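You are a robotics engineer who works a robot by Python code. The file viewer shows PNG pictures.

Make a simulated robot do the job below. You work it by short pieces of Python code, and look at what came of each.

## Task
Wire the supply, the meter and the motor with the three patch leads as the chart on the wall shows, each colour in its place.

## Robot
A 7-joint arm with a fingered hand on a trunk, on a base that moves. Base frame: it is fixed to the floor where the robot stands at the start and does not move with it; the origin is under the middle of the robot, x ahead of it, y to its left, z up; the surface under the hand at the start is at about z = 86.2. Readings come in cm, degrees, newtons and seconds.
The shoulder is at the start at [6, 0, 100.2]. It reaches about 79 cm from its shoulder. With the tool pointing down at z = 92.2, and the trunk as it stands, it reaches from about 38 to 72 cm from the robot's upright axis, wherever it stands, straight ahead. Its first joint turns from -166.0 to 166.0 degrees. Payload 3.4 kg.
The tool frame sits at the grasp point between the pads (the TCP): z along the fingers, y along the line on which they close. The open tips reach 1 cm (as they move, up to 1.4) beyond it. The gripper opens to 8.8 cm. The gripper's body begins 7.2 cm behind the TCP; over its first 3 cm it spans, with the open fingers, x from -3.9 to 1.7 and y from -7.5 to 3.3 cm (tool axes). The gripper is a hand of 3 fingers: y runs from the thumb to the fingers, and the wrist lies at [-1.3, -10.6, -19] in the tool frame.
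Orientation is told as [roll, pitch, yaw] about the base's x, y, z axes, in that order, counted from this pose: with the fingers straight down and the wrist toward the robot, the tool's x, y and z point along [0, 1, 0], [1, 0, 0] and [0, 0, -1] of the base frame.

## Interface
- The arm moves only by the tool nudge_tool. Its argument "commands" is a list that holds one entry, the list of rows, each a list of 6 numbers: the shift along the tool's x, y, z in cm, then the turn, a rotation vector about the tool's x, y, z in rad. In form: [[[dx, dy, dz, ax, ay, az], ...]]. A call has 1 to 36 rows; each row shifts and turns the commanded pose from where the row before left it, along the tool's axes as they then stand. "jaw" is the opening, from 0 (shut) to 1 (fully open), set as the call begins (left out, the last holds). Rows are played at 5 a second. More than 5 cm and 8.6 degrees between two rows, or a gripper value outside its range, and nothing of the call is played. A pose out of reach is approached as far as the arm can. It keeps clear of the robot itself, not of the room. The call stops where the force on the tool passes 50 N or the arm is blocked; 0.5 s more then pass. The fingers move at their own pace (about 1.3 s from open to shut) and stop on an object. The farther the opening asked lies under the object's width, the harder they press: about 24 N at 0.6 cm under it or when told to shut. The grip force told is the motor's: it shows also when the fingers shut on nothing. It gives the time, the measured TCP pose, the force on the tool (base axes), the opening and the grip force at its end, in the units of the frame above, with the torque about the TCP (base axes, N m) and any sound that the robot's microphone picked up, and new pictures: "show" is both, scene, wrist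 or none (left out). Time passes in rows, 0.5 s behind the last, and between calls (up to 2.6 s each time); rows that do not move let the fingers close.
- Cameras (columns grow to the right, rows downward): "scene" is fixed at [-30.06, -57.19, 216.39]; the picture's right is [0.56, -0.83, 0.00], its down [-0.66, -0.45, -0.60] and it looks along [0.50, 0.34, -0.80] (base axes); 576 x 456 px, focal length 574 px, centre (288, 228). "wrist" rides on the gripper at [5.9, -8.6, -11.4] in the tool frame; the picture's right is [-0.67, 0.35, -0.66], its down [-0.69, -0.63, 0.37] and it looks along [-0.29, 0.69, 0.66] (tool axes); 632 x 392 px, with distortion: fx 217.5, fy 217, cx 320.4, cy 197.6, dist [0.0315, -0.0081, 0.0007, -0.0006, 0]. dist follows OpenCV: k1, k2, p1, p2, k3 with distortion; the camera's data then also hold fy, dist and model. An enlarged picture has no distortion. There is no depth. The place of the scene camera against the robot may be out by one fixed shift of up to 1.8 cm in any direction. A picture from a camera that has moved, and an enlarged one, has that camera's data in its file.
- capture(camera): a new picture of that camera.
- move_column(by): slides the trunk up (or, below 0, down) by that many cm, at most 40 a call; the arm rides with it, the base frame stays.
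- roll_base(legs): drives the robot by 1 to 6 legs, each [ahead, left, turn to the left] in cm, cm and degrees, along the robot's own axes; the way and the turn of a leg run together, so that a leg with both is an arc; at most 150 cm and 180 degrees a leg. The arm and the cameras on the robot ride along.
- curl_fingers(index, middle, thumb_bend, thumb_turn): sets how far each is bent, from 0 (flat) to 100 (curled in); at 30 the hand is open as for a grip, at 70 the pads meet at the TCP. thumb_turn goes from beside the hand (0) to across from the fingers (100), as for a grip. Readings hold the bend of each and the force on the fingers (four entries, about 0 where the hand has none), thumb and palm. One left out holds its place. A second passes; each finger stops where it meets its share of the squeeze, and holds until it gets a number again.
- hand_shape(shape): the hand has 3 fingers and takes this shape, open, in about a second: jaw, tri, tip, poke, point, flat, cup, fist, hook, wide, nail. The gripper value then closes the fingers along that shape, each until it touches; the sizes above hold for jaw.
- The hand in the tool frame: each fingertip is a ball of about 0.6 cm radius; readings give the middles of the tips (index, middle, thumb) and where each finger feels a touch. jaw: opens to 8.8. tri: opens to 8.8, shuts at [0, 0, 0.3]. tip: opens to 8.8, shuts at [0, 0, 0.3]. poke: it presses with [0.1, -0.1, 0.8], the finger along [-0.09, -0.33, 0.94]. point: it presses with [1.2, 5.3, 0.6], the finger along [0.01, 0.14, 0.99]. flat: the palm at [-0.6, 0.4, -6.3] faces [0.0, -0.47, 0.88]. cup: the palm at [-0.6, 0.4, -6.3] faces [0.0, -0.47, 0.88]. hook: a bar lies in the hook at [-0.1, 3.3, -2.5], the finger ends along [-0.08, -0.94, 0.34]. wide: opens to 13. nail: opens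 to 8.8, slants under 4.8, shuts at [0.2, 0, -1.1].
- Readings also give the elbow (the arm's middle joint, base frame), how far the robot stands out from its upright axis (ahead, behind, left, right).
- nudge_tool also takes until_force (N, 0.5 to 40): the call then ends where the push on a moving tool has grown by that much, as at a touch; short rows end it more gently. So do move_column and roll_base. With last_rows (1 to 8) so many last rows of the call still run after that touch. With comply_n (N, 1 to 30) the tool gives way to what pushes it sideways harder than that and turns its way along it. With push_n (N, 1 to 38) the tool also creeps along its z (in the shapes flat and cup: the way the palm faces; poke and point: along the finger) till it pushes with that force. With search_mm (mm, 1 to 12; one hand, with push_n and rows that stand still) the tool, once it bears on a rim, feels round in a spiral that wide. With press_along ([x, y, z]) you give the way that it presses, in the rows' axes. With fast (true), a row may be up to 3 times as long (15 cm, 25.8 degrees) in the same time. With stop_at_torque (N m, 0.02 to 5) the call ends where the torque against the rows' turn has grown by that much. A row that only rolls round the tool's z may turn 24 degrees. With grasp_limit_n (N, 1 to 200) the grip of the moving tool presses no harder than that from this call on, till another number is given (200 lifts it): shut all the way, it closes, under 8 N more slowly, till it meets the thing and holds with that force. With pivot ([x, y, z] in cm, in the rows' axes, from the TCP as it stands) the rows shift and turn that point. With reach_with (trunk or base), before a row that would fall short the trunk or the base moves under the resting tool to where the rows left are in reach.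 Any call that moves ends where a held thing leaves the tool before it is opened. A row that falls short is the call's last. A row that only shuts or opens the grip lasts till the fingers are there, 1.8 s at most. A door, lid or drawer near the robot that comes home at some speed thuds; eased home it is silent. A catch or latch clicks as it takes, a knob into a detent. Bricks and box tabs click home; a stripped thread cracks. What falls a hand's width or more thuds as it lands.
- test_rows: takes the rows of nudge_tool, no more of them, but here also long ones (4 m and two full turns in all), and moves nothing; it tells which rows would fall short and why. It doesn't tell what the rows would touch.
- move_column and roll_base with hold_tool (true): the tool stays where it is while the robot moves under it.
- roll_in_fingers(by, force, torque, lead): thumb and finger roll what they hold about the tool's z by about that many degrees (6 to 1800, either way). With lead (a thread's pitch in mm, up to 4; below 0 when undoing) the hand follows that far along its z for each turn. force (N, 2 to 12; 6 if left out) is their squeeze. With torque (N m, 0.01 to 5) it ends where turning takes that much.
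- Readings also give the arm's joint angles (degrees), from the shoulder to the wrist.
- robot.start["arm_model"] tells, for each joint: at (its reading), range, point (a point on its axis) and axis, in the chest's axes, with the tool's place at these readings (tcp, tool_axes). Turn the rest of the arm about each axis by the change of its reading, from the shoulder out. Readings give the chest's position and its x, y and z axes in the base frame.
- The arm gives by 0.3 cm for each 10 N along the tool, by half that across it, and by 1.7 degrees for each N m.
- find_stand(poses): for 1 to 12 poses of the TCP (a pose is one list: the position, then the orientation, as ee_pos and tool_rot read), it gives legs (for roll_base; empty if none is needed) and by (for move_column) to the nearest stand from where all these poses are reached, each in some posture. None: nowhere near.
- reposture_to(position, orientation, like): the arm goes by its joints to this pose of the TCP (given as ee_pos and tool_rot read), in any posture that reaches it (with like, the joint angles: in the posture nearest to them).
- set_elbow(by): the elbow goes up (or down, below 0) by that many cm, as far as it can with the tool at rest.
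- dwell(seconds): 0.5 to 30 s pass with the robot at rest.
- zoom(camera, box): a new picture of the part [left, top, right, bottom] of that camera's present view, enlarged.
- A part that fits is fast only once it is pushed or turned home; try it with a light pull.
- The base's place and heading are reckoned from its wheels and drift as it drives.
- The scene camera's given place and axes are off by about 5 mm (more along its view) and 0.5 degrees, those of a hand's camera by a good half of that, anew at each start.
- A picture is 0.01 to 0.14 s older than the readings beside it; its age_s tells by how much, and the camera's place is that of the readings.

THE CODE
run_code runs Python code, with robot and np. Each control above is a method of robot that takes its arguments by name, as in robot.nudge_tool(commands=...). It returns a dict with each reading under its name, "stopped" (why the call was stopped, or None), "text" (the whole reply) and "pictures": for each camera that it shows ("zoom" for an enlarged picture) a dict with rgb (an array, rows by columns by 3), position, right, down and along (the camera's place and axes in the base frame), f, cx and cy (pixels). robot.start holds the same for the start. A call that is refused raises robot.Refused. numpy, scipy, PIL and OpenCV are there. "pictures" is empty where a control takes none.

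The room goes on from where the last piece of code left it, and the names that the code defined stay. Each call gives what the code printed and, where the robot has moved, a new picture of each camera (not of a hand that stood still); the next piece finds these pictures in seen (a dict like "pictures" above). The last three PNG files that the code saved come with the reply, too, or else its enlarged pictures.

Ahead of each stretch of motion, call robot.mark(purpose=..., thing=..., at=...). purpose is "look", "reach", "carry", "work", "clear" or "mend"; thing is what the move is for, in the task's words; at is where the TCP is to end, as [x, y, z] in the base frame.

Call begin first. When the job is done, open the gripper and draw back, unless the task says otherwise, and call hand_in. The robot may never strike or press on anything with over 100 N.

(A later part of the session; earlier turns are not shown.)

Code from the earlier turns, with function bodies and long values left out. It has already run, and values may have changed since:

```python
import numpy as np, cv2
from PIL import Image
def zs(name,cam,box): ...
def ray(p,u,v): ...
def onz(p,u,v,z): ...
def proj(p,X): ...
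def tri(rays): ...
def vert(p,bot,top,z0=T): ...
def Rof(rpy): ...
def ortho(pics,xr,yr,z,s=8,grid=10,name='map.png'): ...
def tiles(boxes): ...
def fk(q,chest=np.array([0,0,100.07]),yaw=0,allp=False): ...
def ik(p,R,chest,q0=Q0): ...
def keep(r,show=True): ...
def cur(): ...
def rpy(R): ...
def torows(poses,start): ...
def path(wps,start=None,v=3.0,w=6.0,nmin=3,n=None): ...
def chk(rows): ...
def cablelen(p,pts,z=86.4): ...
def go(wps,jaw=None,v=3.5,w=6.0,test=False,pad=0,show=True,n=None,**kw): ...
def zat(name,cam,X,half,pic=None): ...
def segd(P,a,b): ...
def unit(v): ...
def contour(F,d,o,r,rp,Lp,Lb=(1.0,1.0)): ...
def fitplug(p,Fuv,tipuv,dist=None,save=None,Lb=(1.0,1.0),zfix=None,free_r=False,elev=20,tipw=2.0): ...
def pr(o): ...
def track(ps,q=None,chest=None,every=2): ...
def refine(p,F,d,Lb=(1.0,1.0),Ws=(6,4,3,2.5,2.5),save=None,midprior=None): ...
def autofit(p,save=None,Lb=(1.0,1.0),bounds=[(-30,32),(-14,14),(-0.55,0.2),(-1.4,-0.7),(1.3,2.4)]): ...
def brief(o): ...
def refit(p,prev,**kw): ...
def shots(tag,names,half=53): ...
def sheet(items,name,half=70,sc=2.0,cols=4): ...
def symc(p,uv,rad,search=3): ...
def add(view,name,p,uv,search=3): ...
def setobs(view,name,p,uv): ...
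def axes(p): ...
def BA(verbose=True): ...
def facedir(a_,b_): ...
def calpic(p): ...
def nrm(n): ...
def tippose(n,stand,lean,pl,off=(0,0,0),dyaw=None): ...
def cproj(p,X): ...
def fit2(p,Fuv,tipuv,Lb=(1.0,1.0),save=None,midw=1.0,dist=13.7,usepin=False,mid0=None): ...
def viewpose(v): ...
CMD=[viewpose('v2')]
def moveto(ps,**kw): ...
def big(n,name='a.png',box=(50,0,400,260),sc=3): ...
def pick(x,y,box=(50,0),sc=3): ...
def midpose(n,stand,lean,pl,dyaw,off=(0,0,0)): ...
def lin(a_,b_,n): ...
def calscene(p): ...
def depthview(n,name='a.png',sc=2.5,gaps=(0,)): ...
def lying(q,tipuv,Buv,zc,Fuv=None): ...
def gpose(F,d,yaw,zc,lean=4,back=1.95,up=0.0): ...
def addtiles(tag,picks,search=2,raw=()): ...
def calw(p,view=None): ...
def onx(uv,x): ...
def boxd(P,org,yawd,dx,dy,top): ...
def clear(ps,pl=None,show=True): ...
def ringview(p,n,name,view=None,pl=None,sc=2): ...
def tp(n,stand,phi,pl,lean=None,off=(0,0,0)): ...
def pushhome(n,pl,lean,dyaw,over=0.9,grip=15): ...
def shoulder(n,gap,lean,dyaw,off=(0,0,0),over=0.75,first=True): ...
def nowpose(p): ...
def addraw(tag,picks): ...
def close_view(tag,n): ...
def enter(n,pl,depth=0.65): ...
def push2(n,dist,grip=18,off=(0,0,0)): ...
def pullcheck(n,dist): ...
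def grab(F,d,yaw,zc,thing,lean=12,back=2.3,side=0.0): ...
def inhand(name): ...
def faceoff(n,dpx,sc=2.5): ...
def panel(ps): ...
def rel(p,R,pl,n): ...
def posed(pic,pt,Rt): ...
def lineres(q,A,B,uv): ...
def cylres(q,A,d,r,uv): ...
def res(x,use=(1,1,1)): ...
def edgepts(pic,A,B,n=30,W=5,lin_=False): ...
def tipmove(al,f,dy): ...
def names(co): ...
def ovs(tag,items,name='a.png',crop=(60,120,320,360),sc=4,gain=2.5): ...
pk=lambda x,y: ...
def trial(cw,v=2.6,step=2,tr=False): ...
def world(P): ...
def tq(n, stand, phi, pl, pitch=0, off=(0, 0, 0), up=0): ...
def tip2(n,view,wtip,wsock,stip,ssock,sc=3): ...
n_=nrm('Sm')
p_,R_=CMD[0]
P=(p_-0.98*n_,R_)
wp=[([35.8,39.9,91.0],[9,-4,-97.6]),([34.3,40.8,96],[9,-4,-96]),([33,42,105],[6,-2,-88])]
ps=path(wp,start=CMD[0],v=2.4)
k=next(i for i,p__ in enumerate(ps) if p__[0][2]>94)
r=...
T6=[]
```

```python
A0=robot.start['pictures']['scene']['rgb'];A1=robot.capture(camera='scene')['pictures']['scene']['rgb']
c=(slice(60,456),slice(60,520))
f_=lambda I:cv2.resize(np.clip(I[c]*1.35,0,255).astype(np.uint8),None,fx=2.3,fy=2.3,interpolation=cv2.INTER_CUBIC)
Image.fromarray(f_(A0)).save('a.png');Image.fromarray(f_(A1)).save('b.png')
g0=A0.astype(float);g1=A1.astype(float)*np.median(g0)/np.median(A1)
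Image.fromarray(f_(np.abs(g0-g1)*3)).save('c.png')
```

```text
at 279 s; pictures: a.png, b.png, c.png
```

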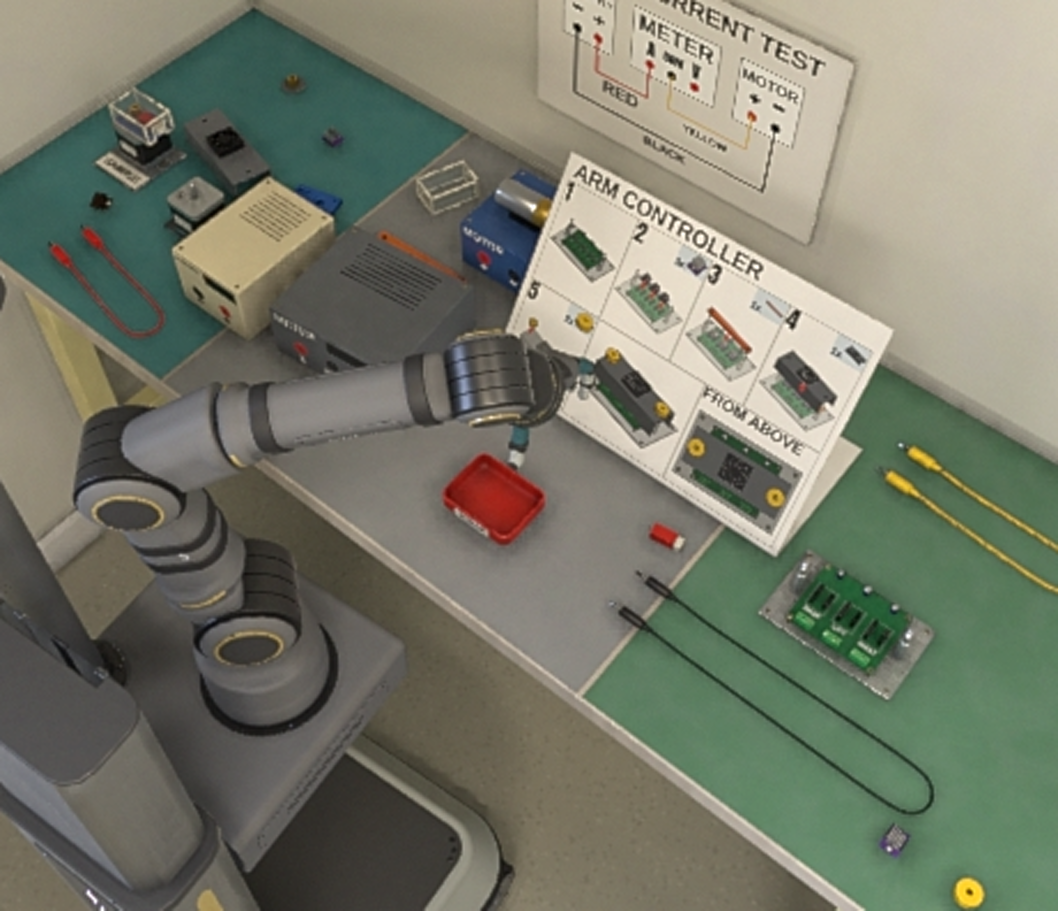

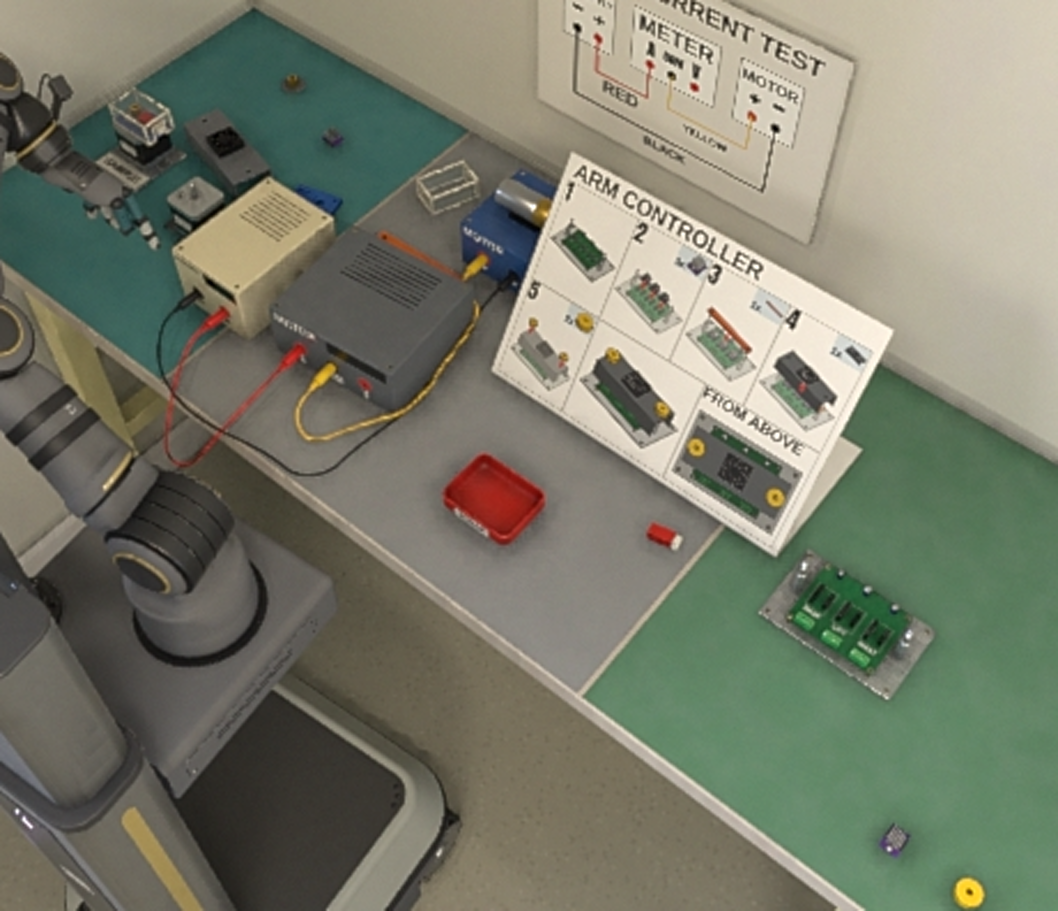

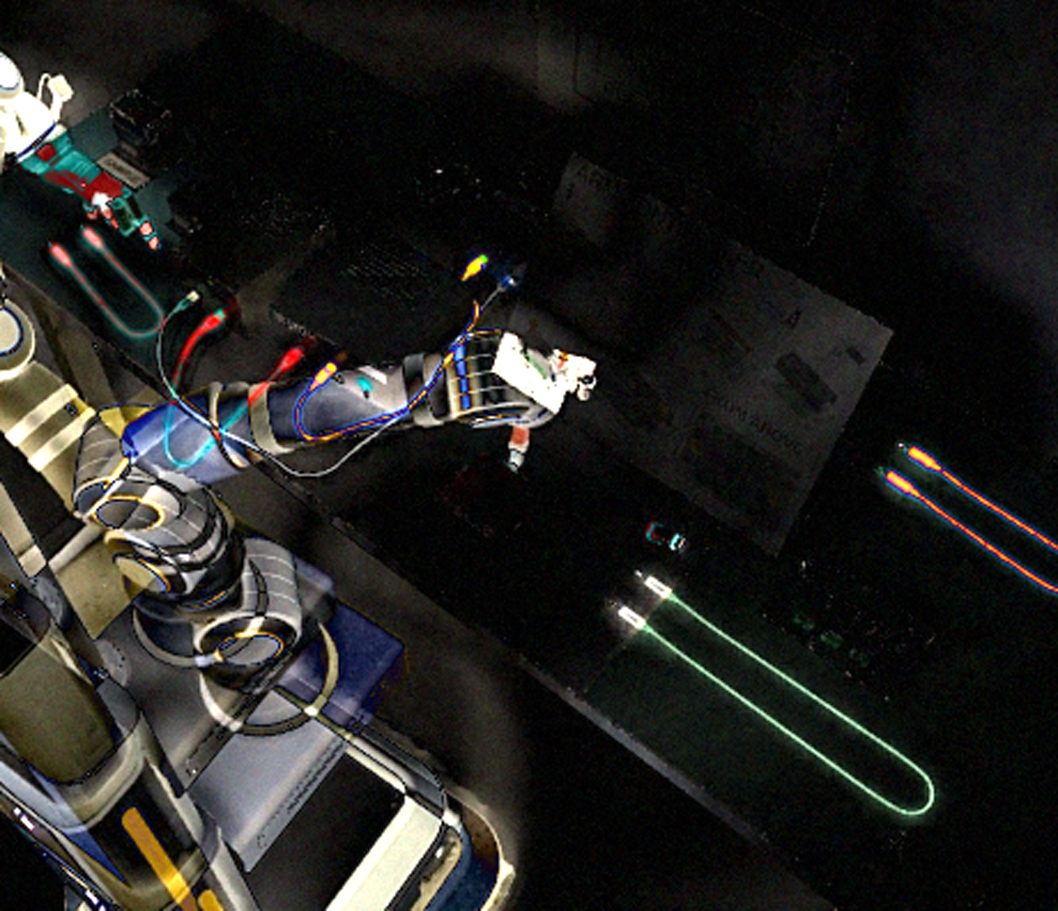

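Request:
hand_in()

```text
Handed in.
```

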